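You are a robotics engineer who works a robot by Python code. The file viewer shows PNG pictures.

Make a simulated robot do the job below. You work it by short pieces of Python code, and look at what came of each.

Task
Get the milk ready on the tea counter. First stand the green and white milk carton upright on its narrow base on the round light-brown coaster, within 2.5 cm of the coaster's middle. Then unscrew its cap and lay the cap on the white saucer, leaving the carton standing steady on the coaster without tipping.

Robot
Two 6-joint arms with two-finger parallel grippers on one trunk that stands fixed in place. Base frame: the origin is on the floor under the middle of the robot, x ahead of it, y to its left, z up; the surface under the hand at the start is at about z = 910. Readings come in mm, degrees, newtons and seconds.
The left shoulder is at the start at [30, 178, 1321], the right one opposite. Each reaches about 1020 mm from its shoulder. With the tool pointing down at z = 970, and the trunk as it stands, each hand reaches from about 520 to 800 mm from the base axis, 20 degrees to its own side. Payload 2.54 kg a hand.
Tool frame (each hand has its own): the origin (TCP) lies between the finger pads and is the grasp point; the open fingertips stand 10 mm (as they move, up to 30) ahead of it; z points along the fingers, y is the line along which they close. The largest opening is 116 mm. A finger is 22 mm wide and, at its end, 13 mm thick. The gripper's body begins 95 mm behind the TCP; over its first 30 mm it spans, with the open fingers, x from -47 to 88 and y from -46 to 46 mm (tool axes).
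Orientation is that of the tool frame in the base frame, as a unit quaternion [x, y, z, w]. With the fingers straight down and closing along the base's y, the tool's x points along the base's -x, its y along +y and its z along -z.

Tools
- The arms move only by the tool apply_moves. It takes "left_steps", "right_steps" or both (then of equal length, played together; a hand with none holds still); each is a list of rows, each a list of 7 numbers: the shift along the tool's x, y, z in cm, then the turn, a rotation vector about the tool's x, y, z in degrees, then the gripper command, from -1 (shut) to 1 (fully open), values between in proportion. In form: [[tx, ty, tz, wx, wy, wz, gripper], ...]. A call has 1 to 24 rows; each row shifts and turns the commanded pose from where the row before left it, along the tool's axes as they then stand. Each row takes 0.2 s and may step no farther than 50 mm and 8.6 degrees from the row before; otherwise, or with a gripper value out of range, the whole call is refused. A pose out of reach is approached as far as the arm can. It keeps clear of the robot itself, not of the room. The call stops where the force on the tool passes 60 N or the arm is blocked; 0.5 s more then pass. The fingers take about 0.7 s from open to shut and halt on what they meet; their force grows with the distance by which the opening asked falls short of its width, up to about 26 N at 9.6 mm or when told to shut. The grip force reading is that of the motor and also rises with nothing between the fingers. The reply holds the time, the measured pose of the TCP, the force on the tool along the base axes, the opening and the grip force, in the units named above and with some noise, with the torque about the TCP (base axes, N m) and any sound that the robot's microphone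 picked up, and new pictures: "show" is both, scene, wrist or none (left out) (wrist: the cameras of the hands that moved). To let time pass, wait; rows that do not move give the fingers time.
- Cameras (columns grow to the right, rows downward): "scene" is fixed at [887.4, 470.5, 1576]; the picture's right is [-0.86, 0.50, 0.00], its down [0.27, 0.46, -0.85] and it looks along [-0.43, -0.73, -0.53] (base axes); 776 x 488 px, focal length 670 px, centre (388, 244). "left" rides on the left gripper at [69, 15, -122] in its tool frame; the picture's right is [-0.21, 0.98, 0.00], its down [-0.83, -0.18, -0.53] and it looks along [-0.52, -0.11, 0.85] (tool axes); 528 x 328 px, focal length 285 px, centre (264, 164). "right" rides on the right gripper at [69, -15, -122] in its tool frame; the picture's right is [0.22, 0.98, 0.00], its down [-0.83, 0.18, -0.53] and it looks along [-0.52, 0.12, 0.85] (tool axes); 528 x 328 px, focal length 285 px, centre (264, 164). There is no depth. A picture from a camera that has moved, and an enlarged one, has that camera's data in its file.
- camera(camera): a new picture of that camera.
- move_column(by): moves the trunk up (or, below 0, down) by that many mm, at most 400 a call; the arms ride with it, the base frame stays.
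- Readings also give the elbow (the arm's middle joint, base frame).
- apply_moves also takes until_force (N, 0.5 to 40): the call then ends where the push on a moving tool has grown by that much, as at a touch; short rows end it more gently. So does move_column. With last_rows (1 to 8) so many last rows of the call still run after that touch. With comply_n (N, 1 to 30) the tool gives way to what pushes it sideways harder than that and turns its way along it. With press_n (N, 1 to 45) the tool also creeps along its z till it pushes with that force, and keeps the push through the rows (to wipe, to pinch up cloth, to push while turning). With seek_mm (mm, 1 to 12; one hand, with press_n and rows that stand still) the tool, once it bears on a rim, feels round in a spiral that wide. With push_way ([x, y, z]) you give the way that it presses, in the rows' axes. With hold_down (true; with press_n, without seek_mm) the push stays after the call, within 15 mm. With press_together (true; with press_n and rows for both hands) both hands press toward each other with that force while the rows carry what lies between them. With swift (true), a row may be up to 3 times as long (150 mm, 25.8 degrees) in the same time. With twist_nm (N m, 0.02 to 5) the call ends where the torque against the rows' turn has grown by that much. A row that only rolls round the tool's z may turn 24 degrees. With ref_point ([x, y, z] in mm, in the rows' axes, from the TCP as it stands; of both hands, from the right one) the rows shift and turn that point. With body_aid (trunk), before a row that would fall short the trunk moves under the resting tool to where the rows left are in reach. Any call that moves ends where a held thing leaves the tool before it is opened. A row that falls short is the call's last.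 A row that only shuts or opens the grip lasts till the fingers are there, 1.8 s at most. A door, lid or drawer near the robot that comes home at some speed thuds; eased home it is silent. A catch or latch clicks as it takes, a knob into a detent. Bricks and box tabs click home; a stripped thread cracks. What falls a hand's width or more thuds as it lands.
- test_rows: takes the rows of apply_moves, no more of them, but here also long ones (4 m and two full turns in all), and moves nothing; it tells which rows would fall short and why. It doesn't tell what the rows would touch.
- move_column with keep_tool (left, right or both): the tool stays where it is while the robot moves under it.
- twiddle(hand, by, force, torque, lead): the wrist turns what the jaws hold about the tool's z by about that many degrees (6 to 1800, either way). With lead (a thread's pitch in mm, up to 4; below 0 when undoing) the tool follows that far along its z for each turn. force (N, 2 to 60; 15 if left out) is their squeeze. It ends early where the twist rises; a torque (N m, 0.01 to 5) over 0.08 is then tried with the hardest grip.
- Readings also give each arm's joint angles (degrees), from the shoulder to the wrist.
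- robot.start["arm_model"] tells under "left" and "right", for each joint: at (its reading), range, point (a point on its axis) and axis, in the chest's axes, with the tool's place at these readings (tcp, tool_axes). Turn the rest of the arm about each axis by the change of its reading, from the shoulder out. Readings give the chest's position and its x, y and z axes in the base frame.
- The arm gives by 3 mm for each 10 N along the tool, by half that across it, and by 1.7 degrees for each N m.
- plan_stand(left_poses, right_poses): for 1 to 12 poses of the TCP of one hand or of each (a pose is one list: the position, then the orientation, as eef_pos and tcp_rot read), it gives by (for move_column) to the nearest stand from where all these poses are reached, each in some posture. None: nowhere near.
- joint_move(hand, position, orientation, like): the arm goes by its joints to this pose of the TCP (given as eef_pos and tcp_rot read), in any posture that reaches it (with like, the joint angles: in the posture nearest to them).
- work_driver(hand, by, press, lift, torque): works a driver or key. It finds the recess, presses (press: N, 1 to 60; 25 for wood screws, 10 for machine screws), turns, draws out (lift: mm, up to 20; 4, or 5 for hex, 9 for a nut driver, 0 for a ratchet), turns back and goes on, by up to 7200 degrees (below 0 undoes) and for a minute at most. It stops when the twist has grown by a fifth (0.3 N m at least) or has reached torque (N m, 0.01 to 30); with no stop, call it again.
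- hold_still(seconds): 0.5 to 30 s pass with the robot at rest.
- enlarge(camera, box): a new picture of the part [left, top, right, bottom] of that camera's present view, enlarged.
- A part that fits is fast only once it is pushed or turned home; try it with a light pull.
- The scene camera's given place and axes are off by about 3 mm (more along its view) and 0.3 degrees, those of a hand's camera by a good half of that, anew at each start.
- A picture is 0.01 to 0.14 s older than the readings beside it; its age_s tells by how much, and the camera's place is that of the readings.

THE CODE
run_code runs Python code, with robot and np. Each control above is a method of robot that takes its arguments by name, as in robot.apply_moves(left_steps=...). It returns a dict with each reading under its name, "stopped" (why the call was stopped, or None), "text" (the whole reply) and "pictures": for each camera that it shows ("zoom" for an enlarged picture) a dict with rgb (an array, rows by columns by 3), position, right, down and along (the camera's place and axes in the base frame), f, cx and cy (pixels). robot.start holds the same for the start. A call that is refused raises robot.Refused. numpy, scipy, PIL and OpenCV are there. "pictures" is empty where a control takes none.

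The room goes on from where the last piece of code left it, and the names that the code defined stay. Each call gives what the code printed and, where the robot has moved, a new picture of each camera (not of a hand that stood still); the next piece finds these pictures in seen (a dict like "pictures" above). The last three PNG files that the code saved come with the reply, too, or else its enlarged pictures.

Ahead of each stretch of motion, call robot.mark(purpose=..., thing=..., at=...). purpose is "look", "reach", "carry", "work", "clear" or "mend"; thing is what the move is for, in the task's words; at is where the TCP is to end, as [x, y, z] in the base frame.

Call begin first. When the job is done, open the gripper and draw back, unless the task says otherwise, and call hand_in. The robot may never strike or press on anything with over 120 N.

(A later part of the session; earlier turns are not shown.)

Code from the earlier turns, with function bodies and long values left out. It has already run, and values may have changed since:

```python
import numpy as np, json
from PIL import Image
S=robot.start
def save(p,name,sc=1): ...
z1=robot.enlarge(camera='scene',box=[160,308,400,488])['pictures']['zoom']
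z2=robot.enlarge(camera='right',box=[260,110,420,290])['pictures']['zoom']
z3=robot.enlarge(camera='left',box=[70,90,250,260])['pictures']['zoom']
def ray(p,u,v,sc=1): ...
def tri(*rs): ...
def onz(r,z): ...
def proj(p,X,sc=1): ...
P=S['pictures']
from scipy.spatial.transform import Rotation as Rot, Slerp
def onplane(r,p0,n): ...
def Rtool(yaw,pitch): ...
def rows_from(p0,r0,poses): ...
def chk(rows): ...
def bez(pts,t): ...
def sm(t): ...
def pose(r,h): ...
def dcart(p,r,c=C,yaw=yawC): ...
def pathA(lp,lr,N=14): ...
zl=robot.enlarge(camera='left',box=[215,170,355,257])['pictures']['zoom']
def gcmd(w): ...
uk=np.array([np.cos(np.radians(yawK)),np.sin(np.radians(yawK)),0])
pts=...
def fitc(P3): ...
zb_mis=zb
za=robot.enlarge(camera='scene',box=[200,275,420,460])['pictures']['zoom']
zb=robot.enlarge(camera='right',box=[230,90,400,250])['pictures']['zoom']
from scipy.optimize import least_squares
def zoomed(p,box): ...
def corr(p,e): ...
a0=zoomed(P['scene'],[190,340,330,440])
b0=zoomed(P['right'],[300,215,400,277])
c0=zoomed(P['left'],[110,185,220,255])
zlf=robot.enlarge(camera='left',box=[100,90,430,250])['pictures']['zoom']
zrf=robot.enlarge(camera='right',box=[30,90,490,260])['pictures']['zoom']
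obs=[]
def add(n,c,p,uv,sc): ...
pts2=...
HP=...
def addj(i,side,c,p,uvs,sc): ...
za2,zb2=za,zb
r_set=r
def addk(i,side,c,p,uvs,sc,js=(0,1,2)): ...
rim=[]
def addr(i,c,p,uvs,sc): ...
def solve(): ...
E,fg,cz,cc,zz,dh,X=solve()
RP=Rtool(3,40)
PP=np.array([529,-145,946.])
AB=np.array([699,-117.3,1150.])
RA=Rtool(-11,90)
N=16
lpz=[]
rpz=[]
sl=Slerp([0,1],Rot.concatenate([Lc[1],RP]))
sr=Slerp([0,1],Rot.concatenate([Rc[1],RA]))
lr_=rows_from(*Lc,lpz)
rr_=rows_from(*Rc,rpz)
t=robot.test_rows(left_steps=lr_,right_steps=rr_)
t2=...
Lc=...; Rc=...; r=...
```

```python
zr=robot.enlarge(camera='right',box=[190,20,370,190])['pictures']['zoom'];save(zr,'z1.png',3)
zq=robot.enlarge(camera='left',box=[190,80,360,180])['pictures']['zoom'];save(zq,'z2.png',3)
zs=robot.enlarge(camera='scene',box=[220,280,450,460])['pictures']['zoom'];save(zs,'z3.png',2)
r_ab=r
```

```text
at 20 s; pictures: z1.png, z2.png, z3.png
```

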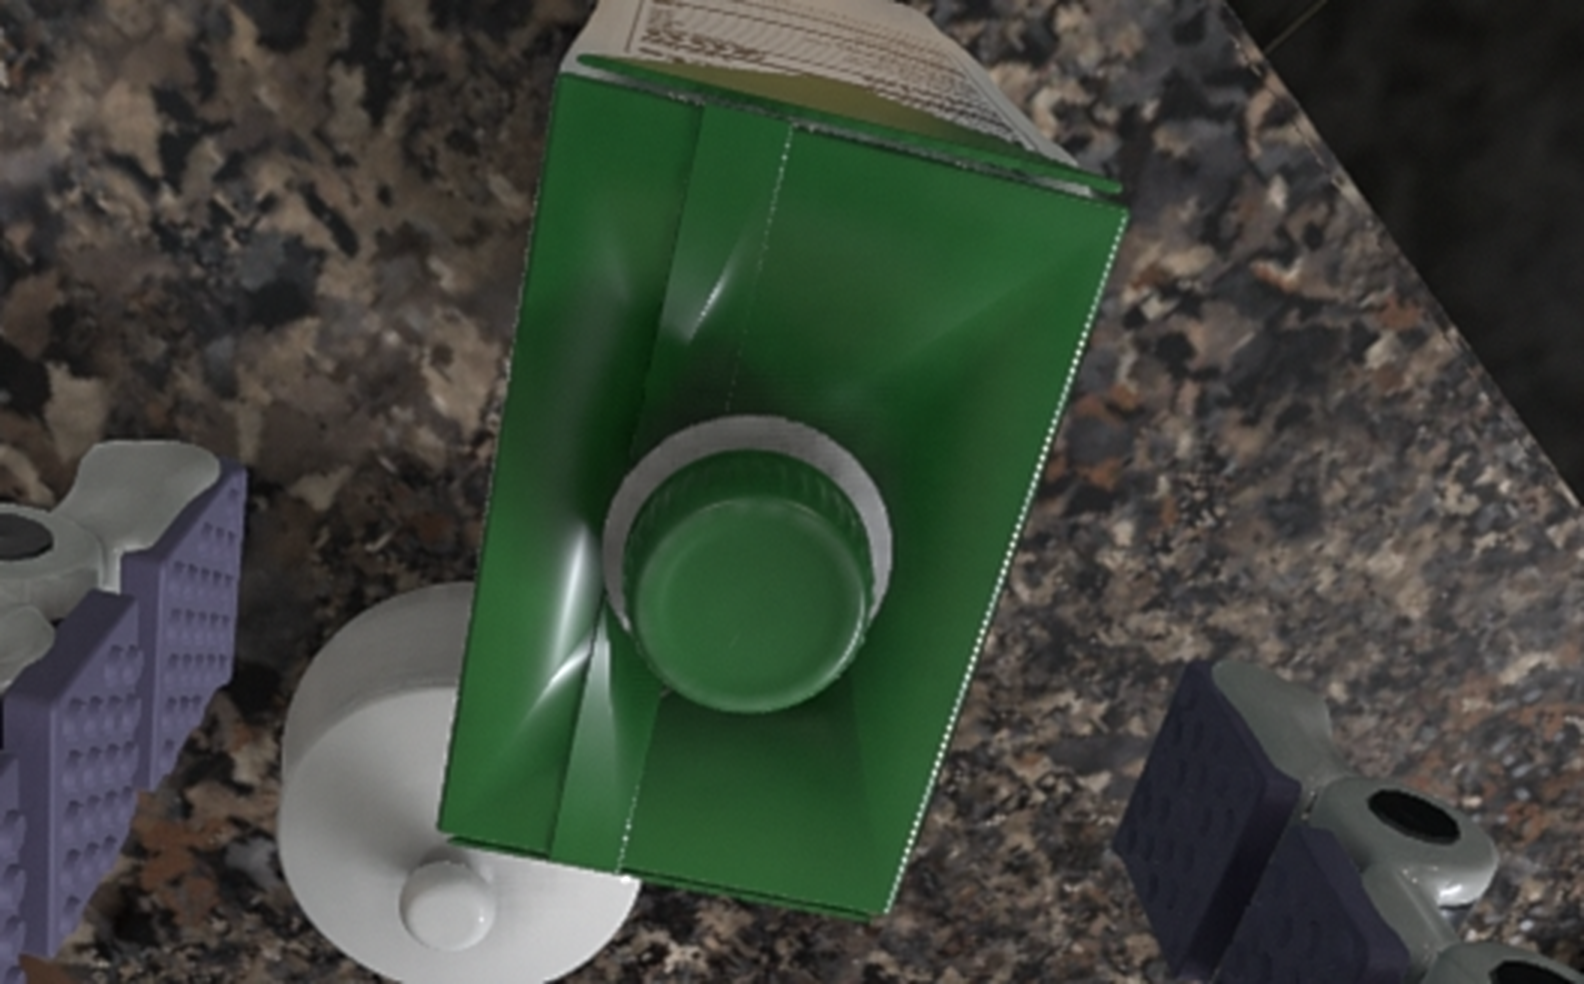

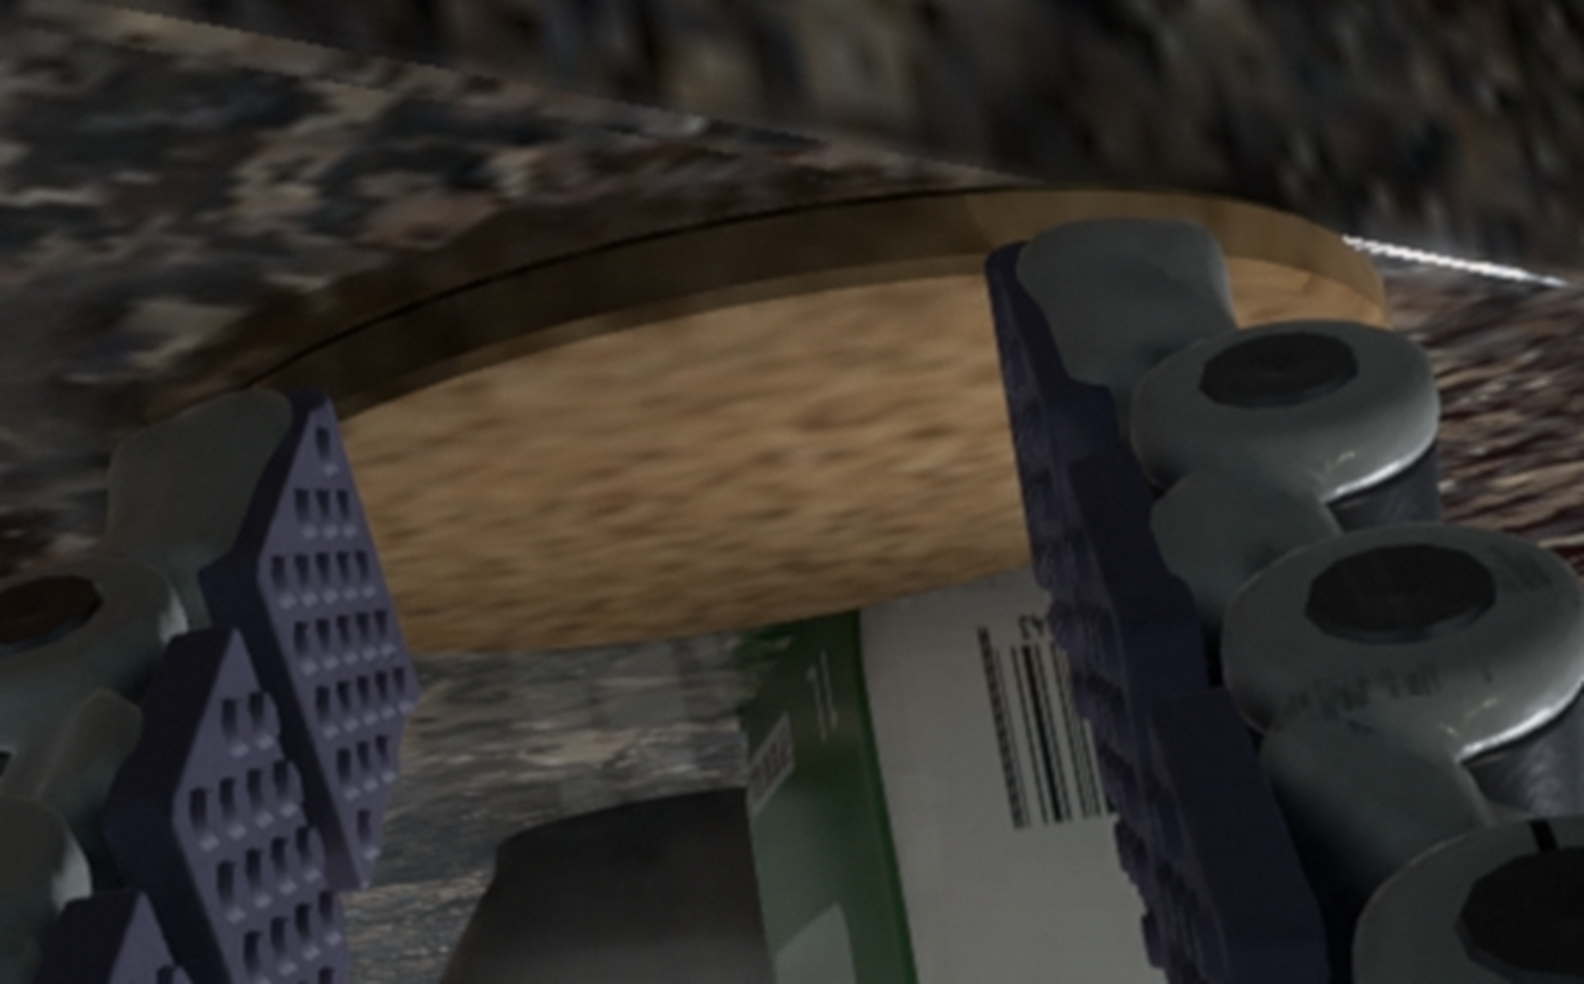

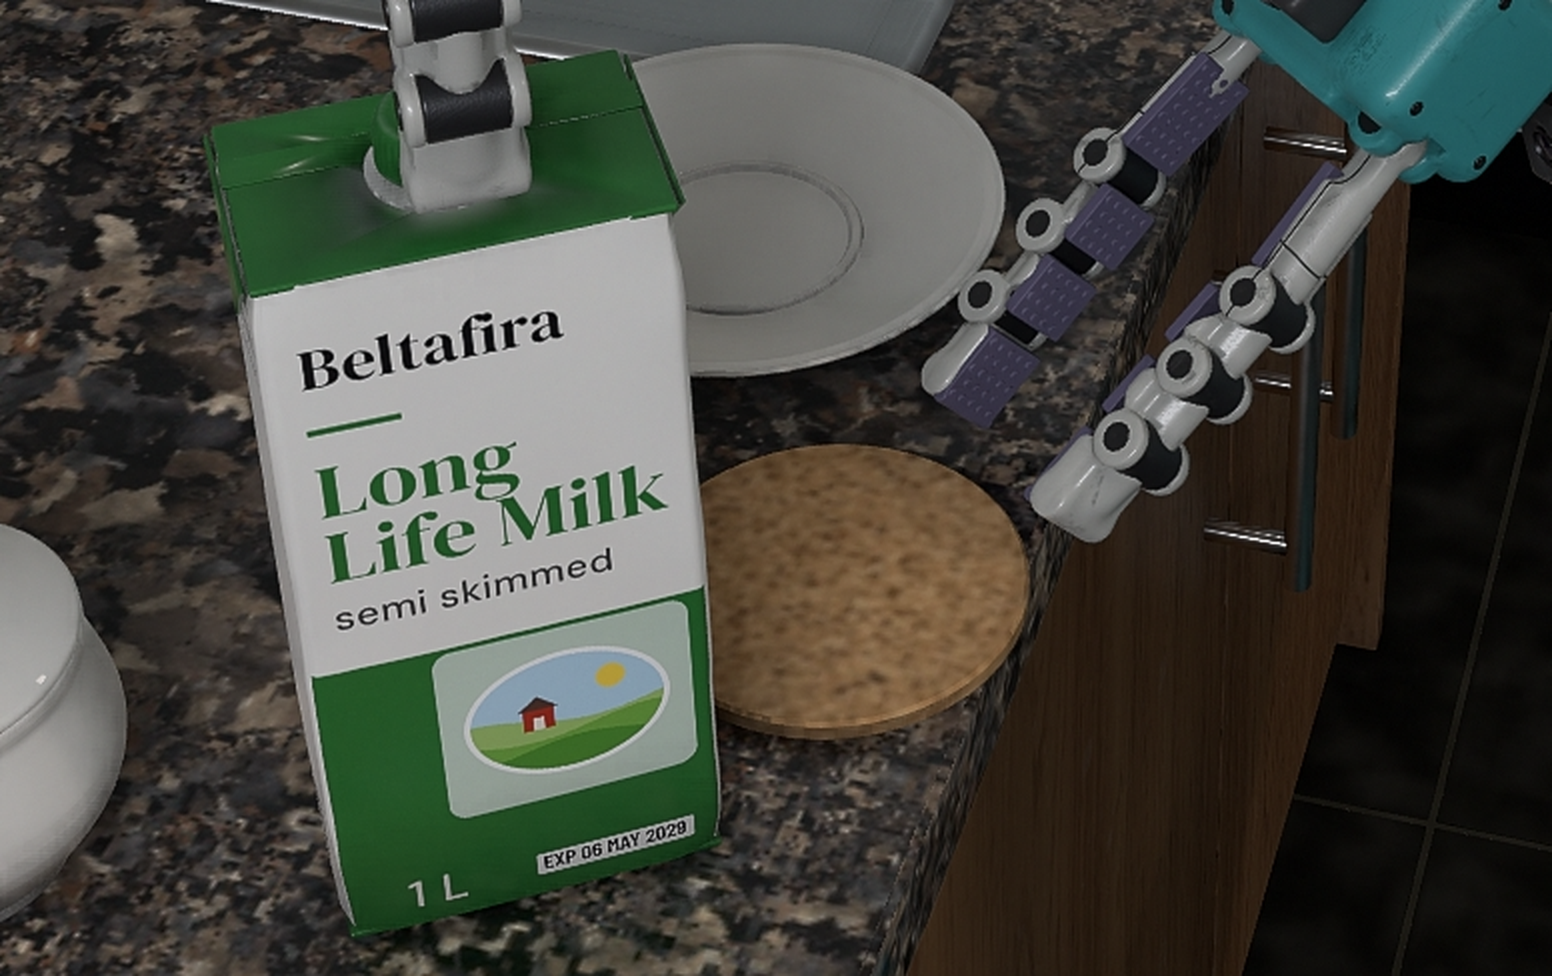

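```python
pts3={'nf':((250,297),(887,915)),'nb':((208,130),(439,830)),'ff':((684,206),(1131,210)),'fb':((622,51),(557,72))}
for k,(a,b) in pts3.items(): add(('c',3,k),0,zs,a,2);add(('c',3,k),1,zr,b,3)
HP.append(pose(r,'left')+(39.8,))
addj(4,-1,0,zs,[(1097,152),(1038,221),(980,293)],2);addj(4,1,0,zs,[(1243,292),(1179,365),(1115,437)],2)
addk(4,1,2,zq,[(1400,592),(1279,369)],3,(1,2))
add(('c',4,'tipR'),0,zs,(989,430),2);add(('c',4,'tipR'),2,zq,(326,392),3)
addr(1,2,zq,[(345,421),(500,357),(700,308),(980,274),(1300,268),(430,652),(700,636),(1000,575)],3)
E,fg,cz,cc,zz,dh,X=solve()
print(E,fg,cz,cc,zz,sep='\n')
for k,v in X.items():
    if k[1]>=3: print(k,v)
Ct=np.mean([X[('c',3,k)] for k in pts3],0);print(Ct)
ax=X[('c',3,'nf')]+X[('c',3,'nb')]-X[('c',3,'ff')]-X[('c',3,'fb')];print(np.degrees(np.arctan2(ax[1],ax[0])))
q=corr(zr,E[1])
print('cap top',fitc([onz(ray(q,*uv,3),Ct[2]+13.5) for uv in [(632,605),(755,496),(870,605),(748,713)]]))
for h in (1,2,3): print('flange',h,fitc([onz(ray(q,*uv,3),Ct[2]+h) for uv in [(604,545),(750,415),(892,545),(650,452),(850,455),(615,605),(878,615)]]),fitc([onz(ray(q,*uv,3),Ct[2]+h) for uv in [(623,560),(750,449),(875,560),(660,485),(840,486)]]))
lp,lr=pose(r,'left');print(lr.inv().apply(X[('c',4,'tipR')]-lp))
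q=corr(zq,E[2])
for z in (908,909,910,911): print(z,[round(np.linalg.norm(onz(ray(q,*uv,3),z)[:2]-cc[1]),1) for uv in [(350,330),(600,245),(900,192),(1200,197)]])
```

```text
rms 0.8388796967657375 4.68553185890676
[[-0.19  5.62  0.06  0.03 -0.03 -0.4 ]
 [-0.16 -0.11 -3.32 -0.03 -0.1  -0.03]
 [-0.47  2.   -0.07  0.24 -0.25 -0.13]]
[12.74 12.99 24.15 24.43]
[917.99  50.04 933.31  74.59]
[[ 660.22 -113.96]
 [ 601.9  -138.95]
 [ 561.78 -272.08]]
{8: np.float64(-50.85098633566756), 12: np.float64(-48.60829103066039), 23: np.float64(-67.27291054571157)}
('c', 3, 'fb') [ 647.99 -134.08 1101.93]
('c', 3, 'ff') [ 659.25  -77.22 1102.43]
('c', 3, 'nb') [ 735.47 -151.24 1101.12]
('c', 3, 'nf') [ 746.32  -94.31 1101.37]
('c', 4, 'tipR') [ 541.   -164.08  922.2 ]
[ 697.26 -114.21 1101.71]
-11.103877141598353
cap top (array([ 697.4 , -113.78]), np.float64(12.446056185187018))
flange 1 (array([ 696.94, -113.8 ]), np.float64(16.144025014242875)) (array([ 698.58, -113.71]), np.float64(14.100328370835424))
flange 2 (array([ 696.52, -113.84]), np.float64(16.050130465730394)) (array([ 698.16, -113.74]), np.float64(14.018320075819059))
flange 3 (array([ 696.11, -113.87]), np.float64(15.956235917244141)) (array([ 697.73, -113.78]), np.float64(13.936311780812))
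[ 10.16 -20.97  25.25]
908 [np.float64(41.8), np.float64(38.7), np.float64(38.4), np.float64(41.4)]
909 [np.float64(43.5), np.float64(41.2), np.float64(41.0), np.float64(42.8)]
910 [np.float64(45.3), np.float64(43.8), np.float64(43.5), np.float64(44.3)]
911 [np.float64(47.3), np.float64(46.3), np.float64(46.0), np.float64(45.9)]
at 20 s; pictures: none, as the robot has not moved
```

```python
def solve():
    names=sorted({o[0] for o in obs if o[0][0]=='c'})
    X0=[tri(*[ray(o[2],*o[3]) for o in obs if o[0]==n])[0] for n in names]
    ws=sorted({round(h[2]/5) for h in HP})
    nr=max(q[0] for q in rim)+1
    views=sorted({tuple(np.round(o[2]['position']/8)) for o in obs+rim})
    c0_=[[660,-113],[603,-137],[560,-274]]+[[655,-115]]*(nr-3)
    x0=np.r_[np.zeros(18),[13,12,24,24],[915,50,930,75],np.ravel(c0_),[-60,0,0]*len(ws),np.zeros(3*len(HP)),np.zeros(6*len(views)),np.ravel(X0)]
    def unpack(x):
        i=26+2*nr;j=i+3*len(ws);k=j+3*len(HP);l=k+6*len(views)
        return x[:18].reshape(3,6),x[18:22],x[22:26],x[26:i].reshape(-1,2),dict(zip(ws,x[i:j].reshape(-1,3))),x[j:k].reshape(-1,3),dict(zip(views,x[k:l].reshape(-1,6))),dict(zip(names,x[l:].reshape(-1,3)))
    def res(x):
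        E,fg,cz,cc,zz,dh,V,X=unpack(x);out=[];cache={}
        def cam(p,c):
            if id(p) not in cache: cache[id(p)]=corr(p,E[c]+V[tuple(np.round(p['position']/8))])
            return cache[id(p)]
        for n,c,p,uv in obs:
            if n[0]=='c': W=X[n]
            else:
                hp_,hr,w=HP[n[1]];f_=zz[round(w/5)];dz=[0,fg[2],fg[2]+fg[3]][n[3]]
                W=hp_+hr.apply([-fg[0] if n[0]=='j' else fg[0],n[2]*(w/2+fg[1]+f_[1]+f_[2]*(60-dz)/57.3),f_[0]+dz])+(dh[n[1]] if n[0]=='j' else 0)
            q=cam(p,c);dist=np.linalg.norm(W-q['position'])
            out+=list((proj(q,W)-uv)/q['f']*dist/(0.3 if n[0]=='k' else 0.6))
        for i,c,p,uv in rim:
            z,R_=(cz[2],cz[3]) if i==2 else (cz[0],cz[1]);ry=ray(cam(p,c),*uv)
            out.append((np.linalg.norm(onz(ry,z)[:2]-cc[i])-R_)*abs(ry[1][2])/0.5)
        out+=list(E[0]/[3,3,6,.3,.3,.3])+list(E[1]/[2,2,3,.2,.2,.2])+list(E[2]/[2,2,3,.2,.2,.2])+list(dh.ravel()/1.0)
        for v in V.values(): out+=list(v/[.7,.7,.7,.1,.1,.1])
        for v in zz.values(): out+=[v[1]/1.5,v[2]/2]
        return np.array(out)
    s=least_squares(res,x0);print('rms',np.sqrt(np.mean(s.fun**2)),np.abs(s.fun).max())
    return unpack(s.x)
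E,fg,cz,cc,zz,dh,V,X=solve()
print(E,fg,cz,cc,zz,dh,np.array(list(V.values())),sep='\n')
Ct=np.mean([X[('c',3,k)] for k in pts3],0);print(Ct)
print(lr.inv().apply(X[('c',4,'tipR')]-lp),X[('c',4,'tipR')])
```

```text
rms 0.6053924020610063 3.110117629614805
[[ 2.24  3.46  0.31 -0.16 -0.2  -0.25]
 [-0.27  0.49 -2.84  0.02 -0.1  -0.05]
 [-0.64  1.1   0.45  0.11 -0.16 -0.13]]
[12.36 12.29 24.07 24.16]
[916.27  50.06 931.59  74.75]
[[ 660.71 -114.39]
 [ 602.41 -139.09]
 [ 562.7  -272.56]]
{8: array([-48.02,  -0.12,   1.3 ]), 12: array([-48.02,   0.21,   1.19]), 23: array([-67.24,  -0.09,   0.82])}
[[-0.65  0.69  0.32]
 [-0.54  0.9   1.35]
 [-0.33  0.64 -0.79]
 [-0.    0.    0.  ]
 [ 0.71 -0.45  0.13]]
[[ 0.13 -0.1   0.14  0.02 -0.01 -0.01]
 [ 0.67 -1.18 -0.37  0.05  0.02 -0.  ]
 [-0.44 -0.12 -0.04  0.05 -0.06  0.04]
 [-0.39  0.99  0.55 -0.05 -0.01 -0.07]
 [ 0.08  0.44 -0.11 -0.03  0.01  0.  ]
 [-0.16  0.16 -0.3  -0.01 -0.02  0.  ]
 [ 0.12  0.19  0.   -0.02 -0.02 -0.03]]
[ 697.76 -114.36 1101.37]
[ 10.73 -20.52  27.13] [ 542.04 -163.58  920.56]
at 20 s; pictures: none, as the robot has not moved
```

```python
GT=np.array([698.3,-113.2,1104.])
poses=[(AB+(GT-AB)*np.array([min(1,s*2),min(1,s*2),s]),RA,gcmd(w)) for s,w in [(0.18,90),(0.5,86),(0.82,80),(1,74)]]
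poses+=[(GT,RA,gcmd(62)),(GT,RA,-1),(GT,RA,-1),(GT,RA,-1)]
r=robot.apply_moves(right_steps=rows_from(*Rc,poses));Rc=(GT,RA)
def brief(r):
    print('t',r['time'],'stopped',r['stopped'])
    for h in('left','right'): print(h,r[h+'_eef_pos'],list(map(float,r[h+'_tcp_rot'])),'F',r[h+'_force'],r.get(h+'_mean force'),'M',r[h+'_moment'],'w',r[h+'_opening'],r[h+'_gripper_force'])
    for l in r['text'].split('\n'):
        if not l.startswith(('left_','right_','time','chest','trunk')): print(l)
brief(r)
if r['stopped'] is None and 52<r['right_opening']<66 and np.linalg.norm(r['right_force'])<8:
    pR_grip=robot.camera(camera='right')['pictures']['right'];save(pR_grip,'z1.png')
    poses=[(GT+[0,0,d],RA,-1) for d in (3,9,17,24,28,28,28,28)]
    r=robot.apply_moves(right_steps=rows_from(*Rc,poses));Rc=(poses[-1][0],RA);brief(r)
```

```text
t 22.1 stopped None
left [527.3, -143.9, 946.1] [-0.023, 0.905, 0.012, 0.424] F [0.4, -0.2, 0.1] [-0.22, -0.09, 0.1] M [-0.02, 0.02, -0.02] w 39.8 0.0
right [697.1, -113.0, 1105.1] [0.097, 0.995, -0.001, 0.001] F [1.1, -1.2, -1.0] [0.44, -1.14, 0.38] M [-0.1, -0.04, -0.04] w 59.3 26.3
right joints allow a turn about the tool's z of: [150.0, -190.0]
t 23.8 stopped None
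left [527.6, -143.9, 946.0] [-0.022, 0.906, 0.01, 0.422] F [0.4, 0.0, -0.4] [-0.04, -0.31, -0.36] M [0.04, -0.01, -0.01] w 39.8 0.1
right [698.2, -114.5, 1132.9] [0.097, 0.995, 0.0, 0.0] F [0.0, 0.6, -8.5] [0.16, -0.15, -7.6] M [0.0, 0.02, -0.01] w 59.3 26.1
right joints allow a turn about the tool's z of: [150.0, -190.0]
at 24 s; pictures: scene, right, z1.png
```

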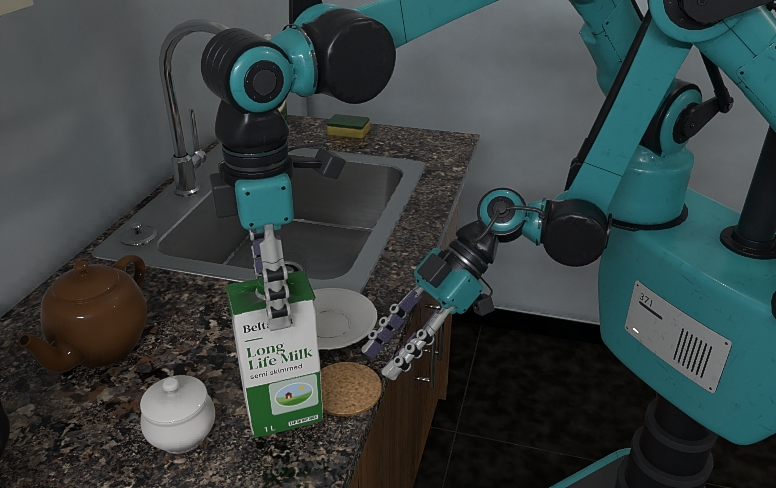

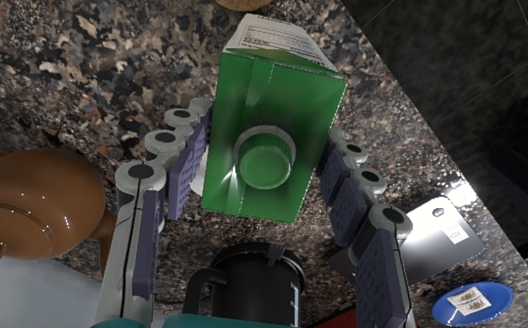

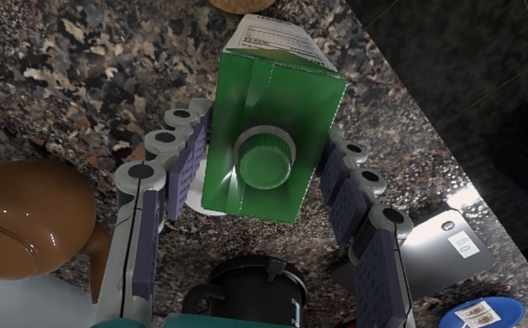

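```python
robot.mark(purpose='mend',thing='coaster',at=[598,-118,938])
off=np.array([1.2,-0.8,0])
poses=[(np.array(p)+off,RP,gcmd(40)) for p in [(529,-143.7,942.5),(532,-143.3,939.3),(536,-142.8,938.2),(540,-142.2,938.2)]]
r=robot.apply_moves(left_steps=rows_from(*Lc,poses),until_force=5);Lc=(poses[-1][0],RP);brief(r)
zq=robot.enlarge(camera='left',box=[190,80,360,180])['pictures']['zoom'];save(zq,'z1.png',2)
zs=robot.enlarge(camera='scene',box=[280,330,440,440])['pictures']['zoom'];save(zs,'z2.png',1.5)
```

```text
t 25.1 stopped None
left [539.2, -141.5, 937.3] [-0.022, 0.906, 0.01, 0.422] F [0.1, -0.7, 1.0] None M [0.01, -0.03, 0.0] w 39.8 0.4
right [698.2, -114.4, 1132.7] [0.097, 0.995, 0.0, 0.0] F [0.8, -0.6, -8.4] None M [0.03, 0.05, 0.01] w 59.3 25.6
left joints allow a turn about the tool's z of: [230.0, -110.0]
at 25 s; pictures: scene, left, z1.png, z2.png
```

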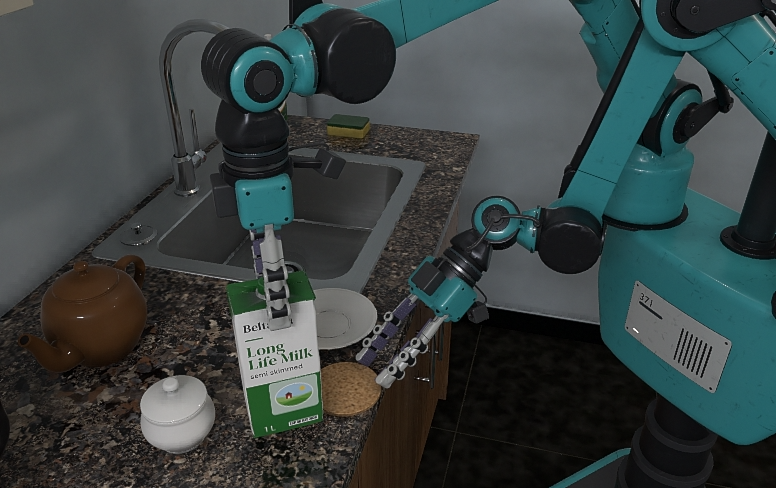

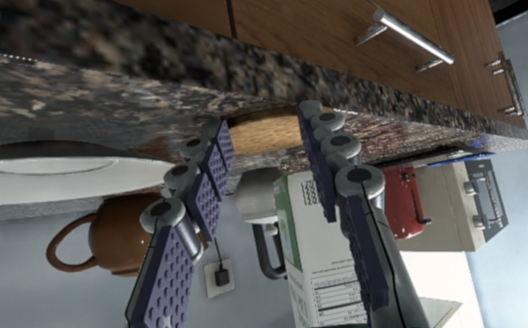

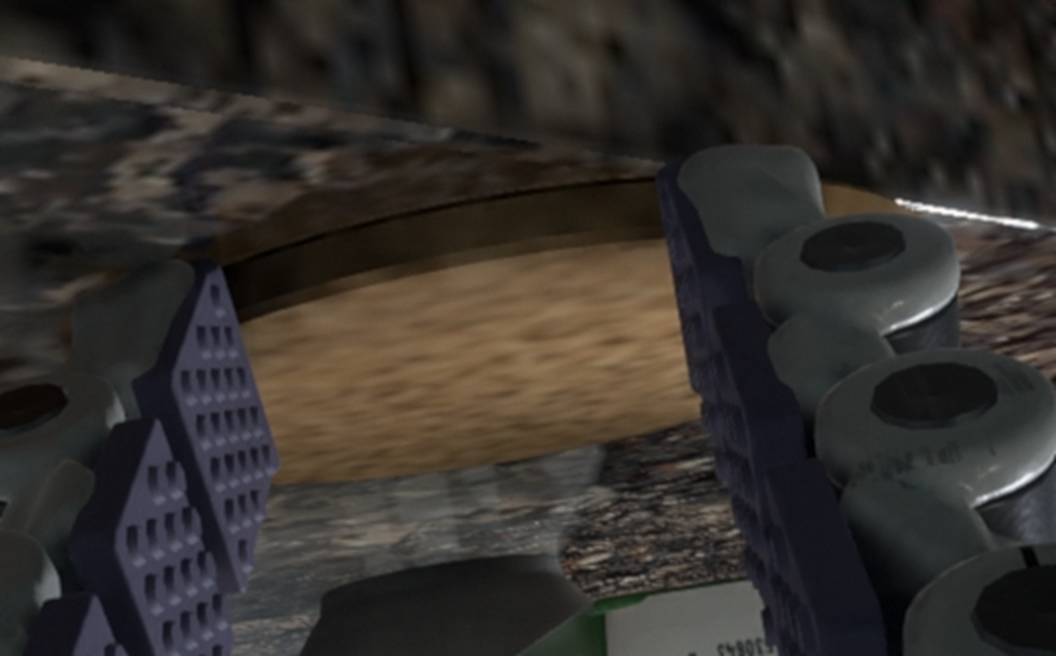

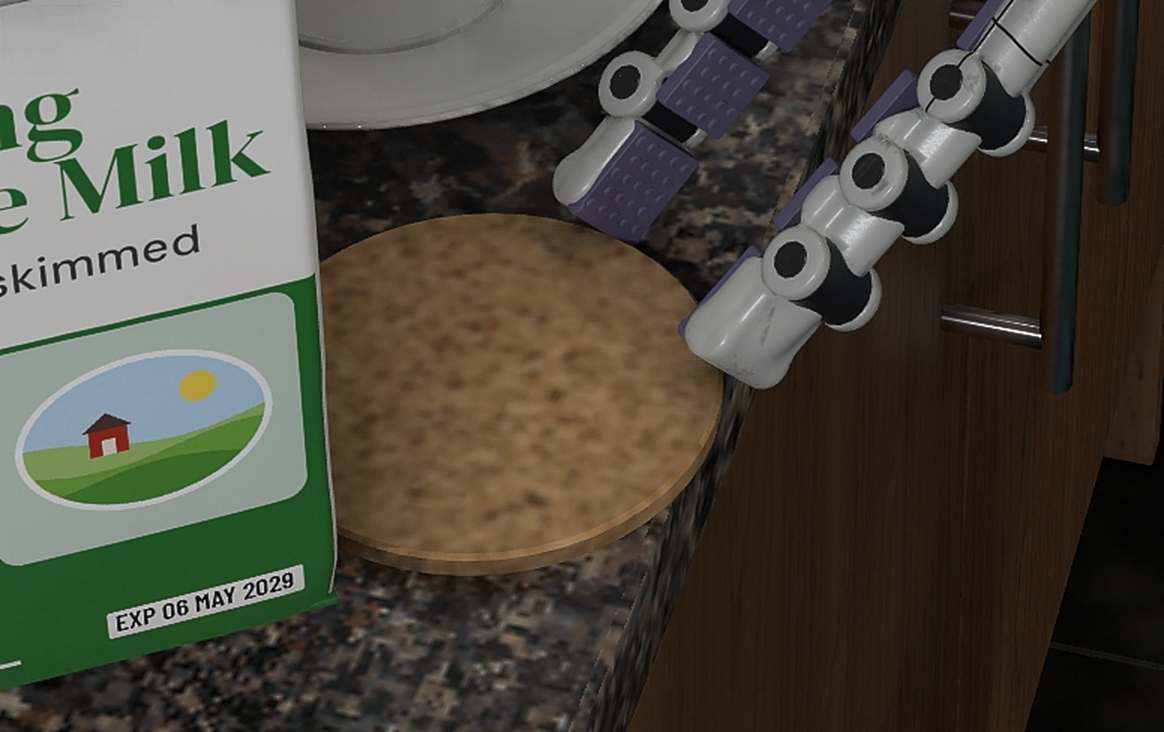

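```python
A_=Lc[0];B_=np.array([598.5,-117.0,938.5])+off
poses=[(A_+(B_-A_)*i/13,RP,gcmd(40)) for i in range(1,14)]
r=robot.apply_moves(left_steps=rows_from(*Lc,poses),until_force=6);Lc=(poses[-1][0],RP);brief(r)
zq=robot.enlarge(camera='left',box=[190,80,360,180])['pictures']['zoom'];save(zq,'z1.png',2)
zs=robot.enlarge(camera='scene',box=[240,355,400,465])['pictures']['zoom'];save(zs,'z2.png',2)
```

```text
t 28.2 stopped None
left [599.1, -116.6, 938.4] [-0.023, 0.906, 0.011, 0.423] F [-0.5, -0.7, -0.6] None M [0.03, 0.01, 0.0] w 39.8 0.3
right [698.2, -114.3, 1132.7] [0.097, 0.995, 0.0, 0.0] F [0.7, 0.9, -7.9] None M [0.02, -0.01, -0.04] w 59.3 25.8
left joints allow a turn about the tool's z of: [220.0, -110.0]
at 28 s; pictures: scene, left, z1.png, z2.png
```

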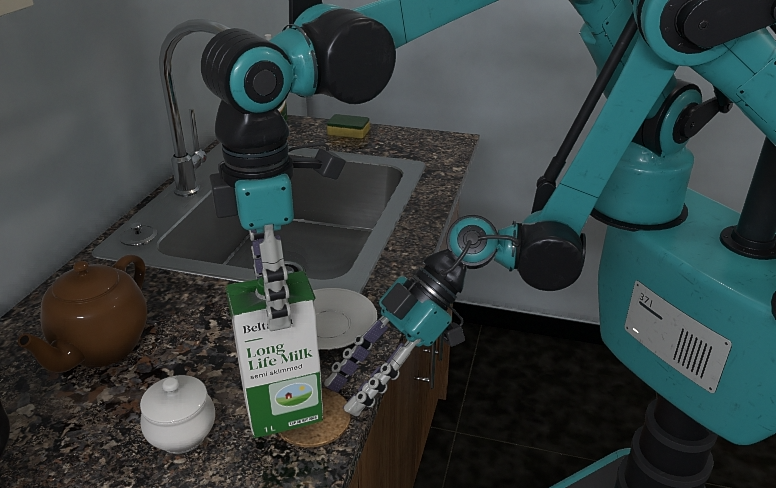

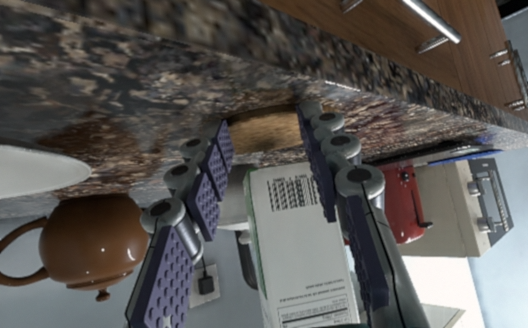

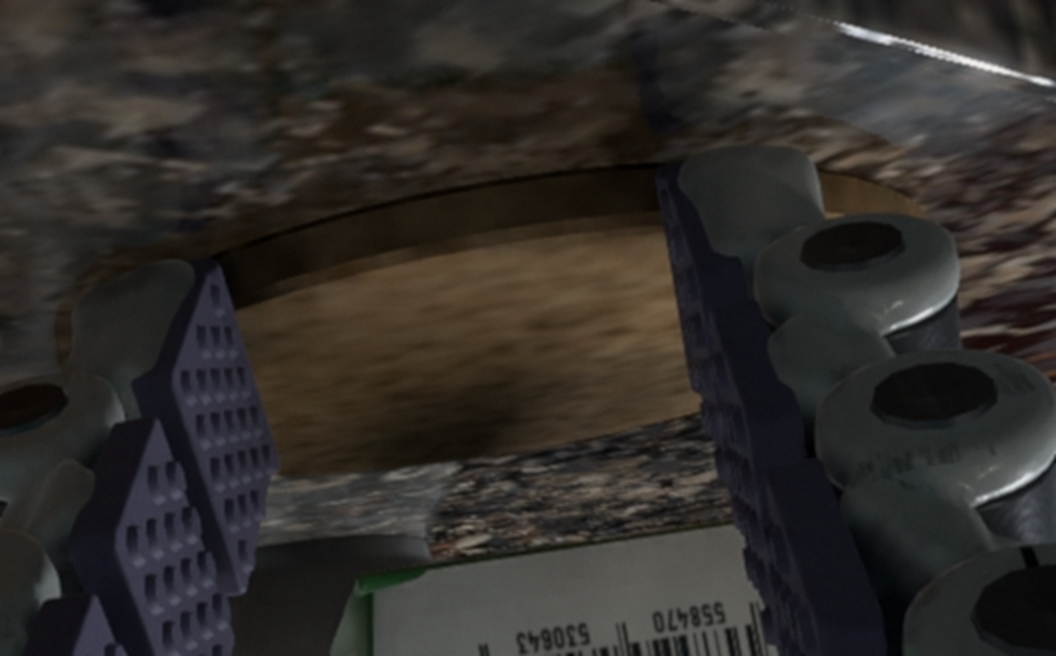

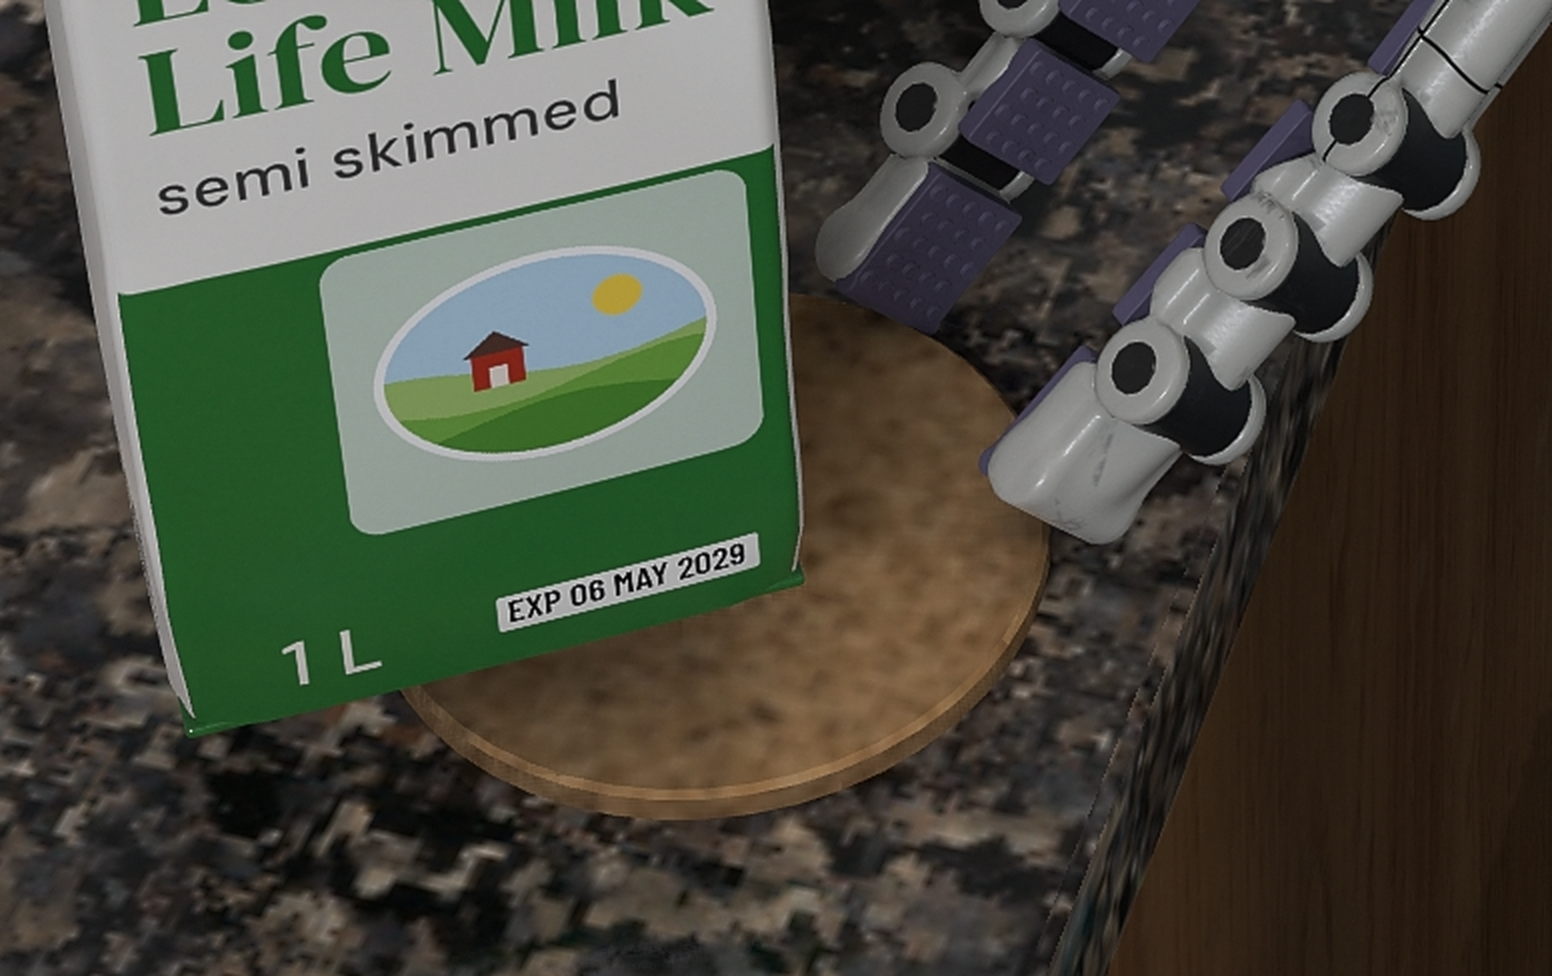

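```python
import cv2
from scipy.ndimage import gaussian_filter
q=corr(zs,E[0])
Kn,Rn=fitc([onz(ray(q,*uv,2),916.3) for uv in [(800,292),(950,350),(1044,560),(1000,645),(880,745),(690,793),(520,765),(415,690)]])
Ks,Rs=fitc([onz(ray(corr(z1,E[0]),*uv),916.3) for uv in [(490,214),(550,233),(581,285),(550,345),(485,369)]])
print(Kn,Rn,Ks,Rs)
def rect(p,e,c,z=916.3,n=360,half=55,rot=0):
    q=corr(p,e);g=np.linspace(-half,half,n);xx,yy=np.meshgrid(g,-g)
    a=np.radians(rot);x2=xx*np.cos(a)-yy*np.sin(a);y2=xx*np.sin(a)+yy*np.cos(a)
    d=np.stack([x2+c[0],y2+c[1],0*xx+z],-1)-q['position'];w=d@q['along']
    return cv2.remap(np.asarray(p['rgb']).astype(np.uint8),(q['cx']+q['f']*(d@q['right'])/w-.5).astype('f4'),(q['cy']+q['f']*(d@q['down'])/w-.5).astype('f4'),cv2.INTER_CUBIC)
i0=rect(z1,E[0],Ks);i1=rect(zs,E[0],Kn);i2=rect(za2,E[0],cc[1])
Image.fromarray(np.hstack([i0,i2,i1])).save('z1.png')
def hpf(im):
    f=im.astype(float);m=(f[...,0]>f[...,2]*1.5)&(f[...,0]>f[...,1]*1.15)
    g=np.linspace(-55,55,360);m&=np.hypot(*np.meshgrid(g,g))<45
    m=cv2.erode(m.astype('u1'),np.ones((15,15)))>0
    l=np.log(f[...,0]+5);return gaussian_filter(l,2)-gaussian_filter(l,7),m
h0,m0=hpf(i0);sc=[]
for a in range(-180,180,3):
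    h1,m1=hpf(rect(zs,E[0],Kn,rot=a));best=-1
    cr=cv2.matchTemplate(np.pad((h1*m1).astype('f4'),8),(h0*m0).astype('f4'),cv2.TM_CCORR_NORMED)
    sc.append((float(cr.max()),a))
print(sorted(sc)[-5:])
```

```text
[ 661.02 -115.17] 49.67728594435821 [ 660.47 -114.89] 50.2800565168384
[(0.183236226439476, -15), (0.2628224194049835, -27), (0.4521661102771759, -18), (0.576100766658783, -24), (0.7351343631744385, -21)]
at 28 s; pictures: z1.png
```

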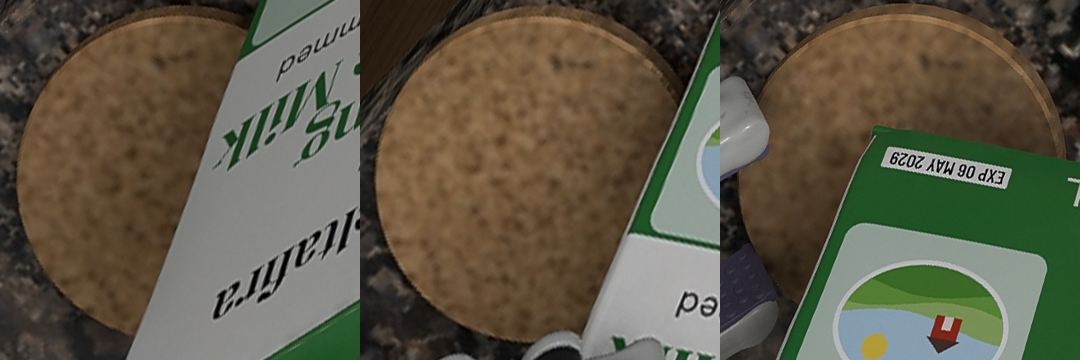

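```python
K=np.array([661.0,-114.8]);yawK=-11.1;uk=np.array([np.cos(np.radians(yawK)),np.sin(np.radians(yawK)),0])
RK=Rtool(yawK,24)
HK=np.array([*K,1030])-6*uk
PH=HK-70*uk+[0,0,-5]
OV=np.array([K[0]-0.3,K[1]+1.2,1104+5+7.])
N=10;lpz=[];rpz=[]
sl=Slerp([0,1],Rot.concatenate([Lc[1],RK]))
for i in range(1,N+1):
    t=i/N;s=0.3*t+0.7*sm(t)
    lpz.append((bez([Lc[0],Lc[0]+[-22,0,30],PH+[-10,0,-25],PH],s),sl(s),gcmd([40,55,75,92,92,92,92,92,92,92][i-1])))
    t=max(0,(i-3)/(N-3));s=0.2*t+0.8*sm(t)
    rpz.append((bez([Rc[0],[OV[0],OV[1],Rc[0][2]],OV],s),RA,-1))
lr_=rows_from(*Lc,lpz);rr_=rows_from(*Rc,rpz)
t=robot.test_rows(left_steps=lr_,right_steps=rr_);print(t['text'])
if 'fall short' not in t['text']:
    robot.mark(purpose='carry',thing='milk carton',at=[661,-115,1110])
    r=robot.apply_moves(left_steps=lr_,right_steps=rr_);brief(r);Lc=(PH,RK);Rc=(OV,RA)
    zs=robot.enlarge(camera='scene',box=[240,355,400,465])['pictures']['zoom'];save(zs,'z2.png',2)
```

```text
left hand would fall short: row 7, 9 (row 7: joint 3 at its end (1 is at the shoulder); short by 10.0 mm and 3.0 degrees; the last pose is in reach with the trunk moved by -50.0 mm; with body_aid the robot looks for a place from which the rows are in reach)
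at 28 s; pictures: scene
```

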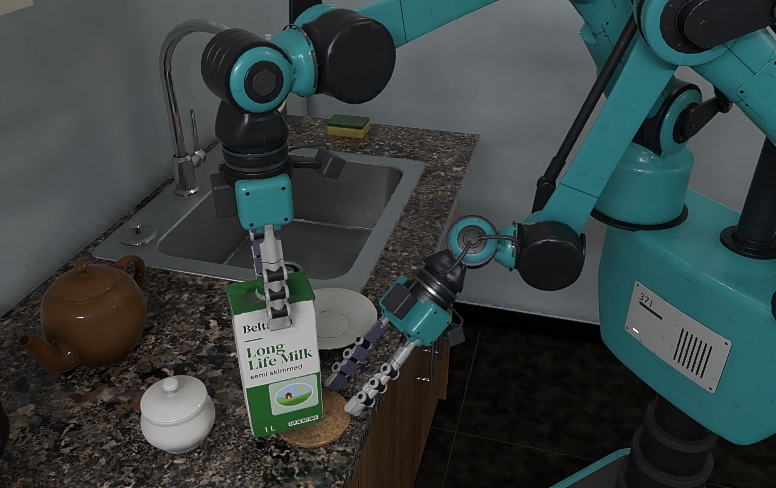

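```python
def ik(p,r,side=1,zs_=1190.5):
    w=np.array(p)-245*r.apply([0,0,1])-[29.5,178*side,zs_]
    rad=np.hypot(w[0],w[1])-100;d=np.hypot(rad,w[2])
    e=np.arctan2(w[2],rad)+np.arccos((353.6**2+d*d-326.4**2)/(2*353.6*d))
    el=353.6*np.array([np.cos(e),np.sin(e)])
    return np.degrees([np.arctan2(w[1],w[0]),np.pi/2-e,np.arctan2(rad-el[0],w[2]-el[1])])
print(ik(*pose(r,'left')),r['left_joint angles'])
RK=Rtool(yawK,27)
HK=np.array([*K,1028])-6*uk
PH=HK-12*uk
N=11;lpz=[];rpz=[]
sl=Slerp([0,1],Rot.concatenate([Lc[1],RK]))
for i in range(1,N+1):
    t=i/N;s=0.3*t+0.7*sm(t)
    lpz.append((bez([Lc[0],Lc[0]+[-14,3,35],PH-40*uk+[0,0,-8],PH],s),sl(s),gcmd(min(100,[40,60,85,100][min(i-1,3)]))))
    t=max(0,(i-4)/(N-4));s=0.2*t+0.8*sm(t)
    rpz.append((bez([Rc[0],[OV[0],OV[1],Rc[0][2]],OV],s),RA,-1))
for (p,q_,g),(p2,_,_) in zip(lpz,rpz):
    w=(g+1)*58;tips=q_.apply([[-11,-w/2,25],[-11,w/2,25]])+p-p2
    print(ik(p,q_),Rot.from_euler('z',-yawK,degrees=True).apply(tips)[:,:2].ravel())
lr_=rows_from(*Lc,lpz);rr_=rows_from(*Rc,rpz)
t=robot.test_rows(left_steps=lr_,right_steps=rr_);print(t['text'])
```

```text
[-38.53  52.82 160.93] [-38.8, 52.1, 0.0, 161.2, -38.6, 54.9, 54.4]
[-38.61  52.17 160.98] [-67.33 -36.71 -76.66   2.19]
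[-38.54  51.05 161.35] [-67.36 -46.49 -80.32  12.09]
[-38.29  49.59 161.62] [-66.67 -58.32 -83.11  25.08]
[-37.79  47.98 161.64] [-65.86 -64.71 -82.54  33.89]
[-37.03  46.4  161.37] [-59.13 -62.16 -72.9   36.89]
[-36.05  45.09 160.85] [-46.12 -58.59 -56.89  40.83]
[-34.95  44.21 160.17] [-30.53 -55.1  -38.38  44.59]
[-33.87  43.85 159.48] [-15.6  -52.54 -20.75  47.33]
[-32.91  43.94 158.86] [ -3.45 -51.23  -6.29  48.73]
[-32.18  44.29 158.41] [  5.02 -50.95   3.96  49.05]
[-31.75  44.63 158.14] [  9.79 -51.12   9.79  48.88]
every row is in reach
at 28 s; pictures: scene
```

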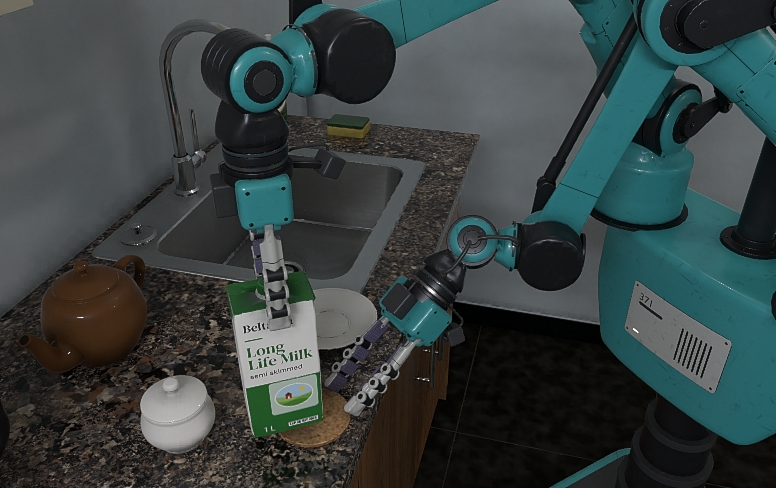

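```python
robot.mark(purpose='carry',thing='milk carton',at=[661,-115,1110])
r=robot.apply_moves(left_steps=lr_,right_steps=rr_);brief(r);Lc=(PH,RK);Rc=(OV,RA);print(PH,OV)
zs=robot.enlarge(camera='scene',box=[240,355,400,465])['pictures']['zoom'];save(zs,'z2.png',2)
```

```text
t 31.5 stopped None
left [642.0, -110.5, 1027.5] [0.083, 0.849, -0.049, 0.519] F [0.9, -0.1, -0.3] None M [-0.01, 0.0, 0.0] w 99.5 0.1
right [660.6, -112.2, 1117.8] [0.097, 0.995, 0.0, 0.0] F [-0.5, 0.6, -7.9] None M [0.0, 0.02, 0.02] w 59.3 25.4
left joints allow a turn about the tool's z of: [210.0, -130.0]
right joints allow a turn about the tool's z of: [150.0, -190.0]
[ 643.34 -111.33 1028.  ] [ 660.7 -113.6 1116. ]
at 32 s; pictures: scene, right, left, z2.png
```

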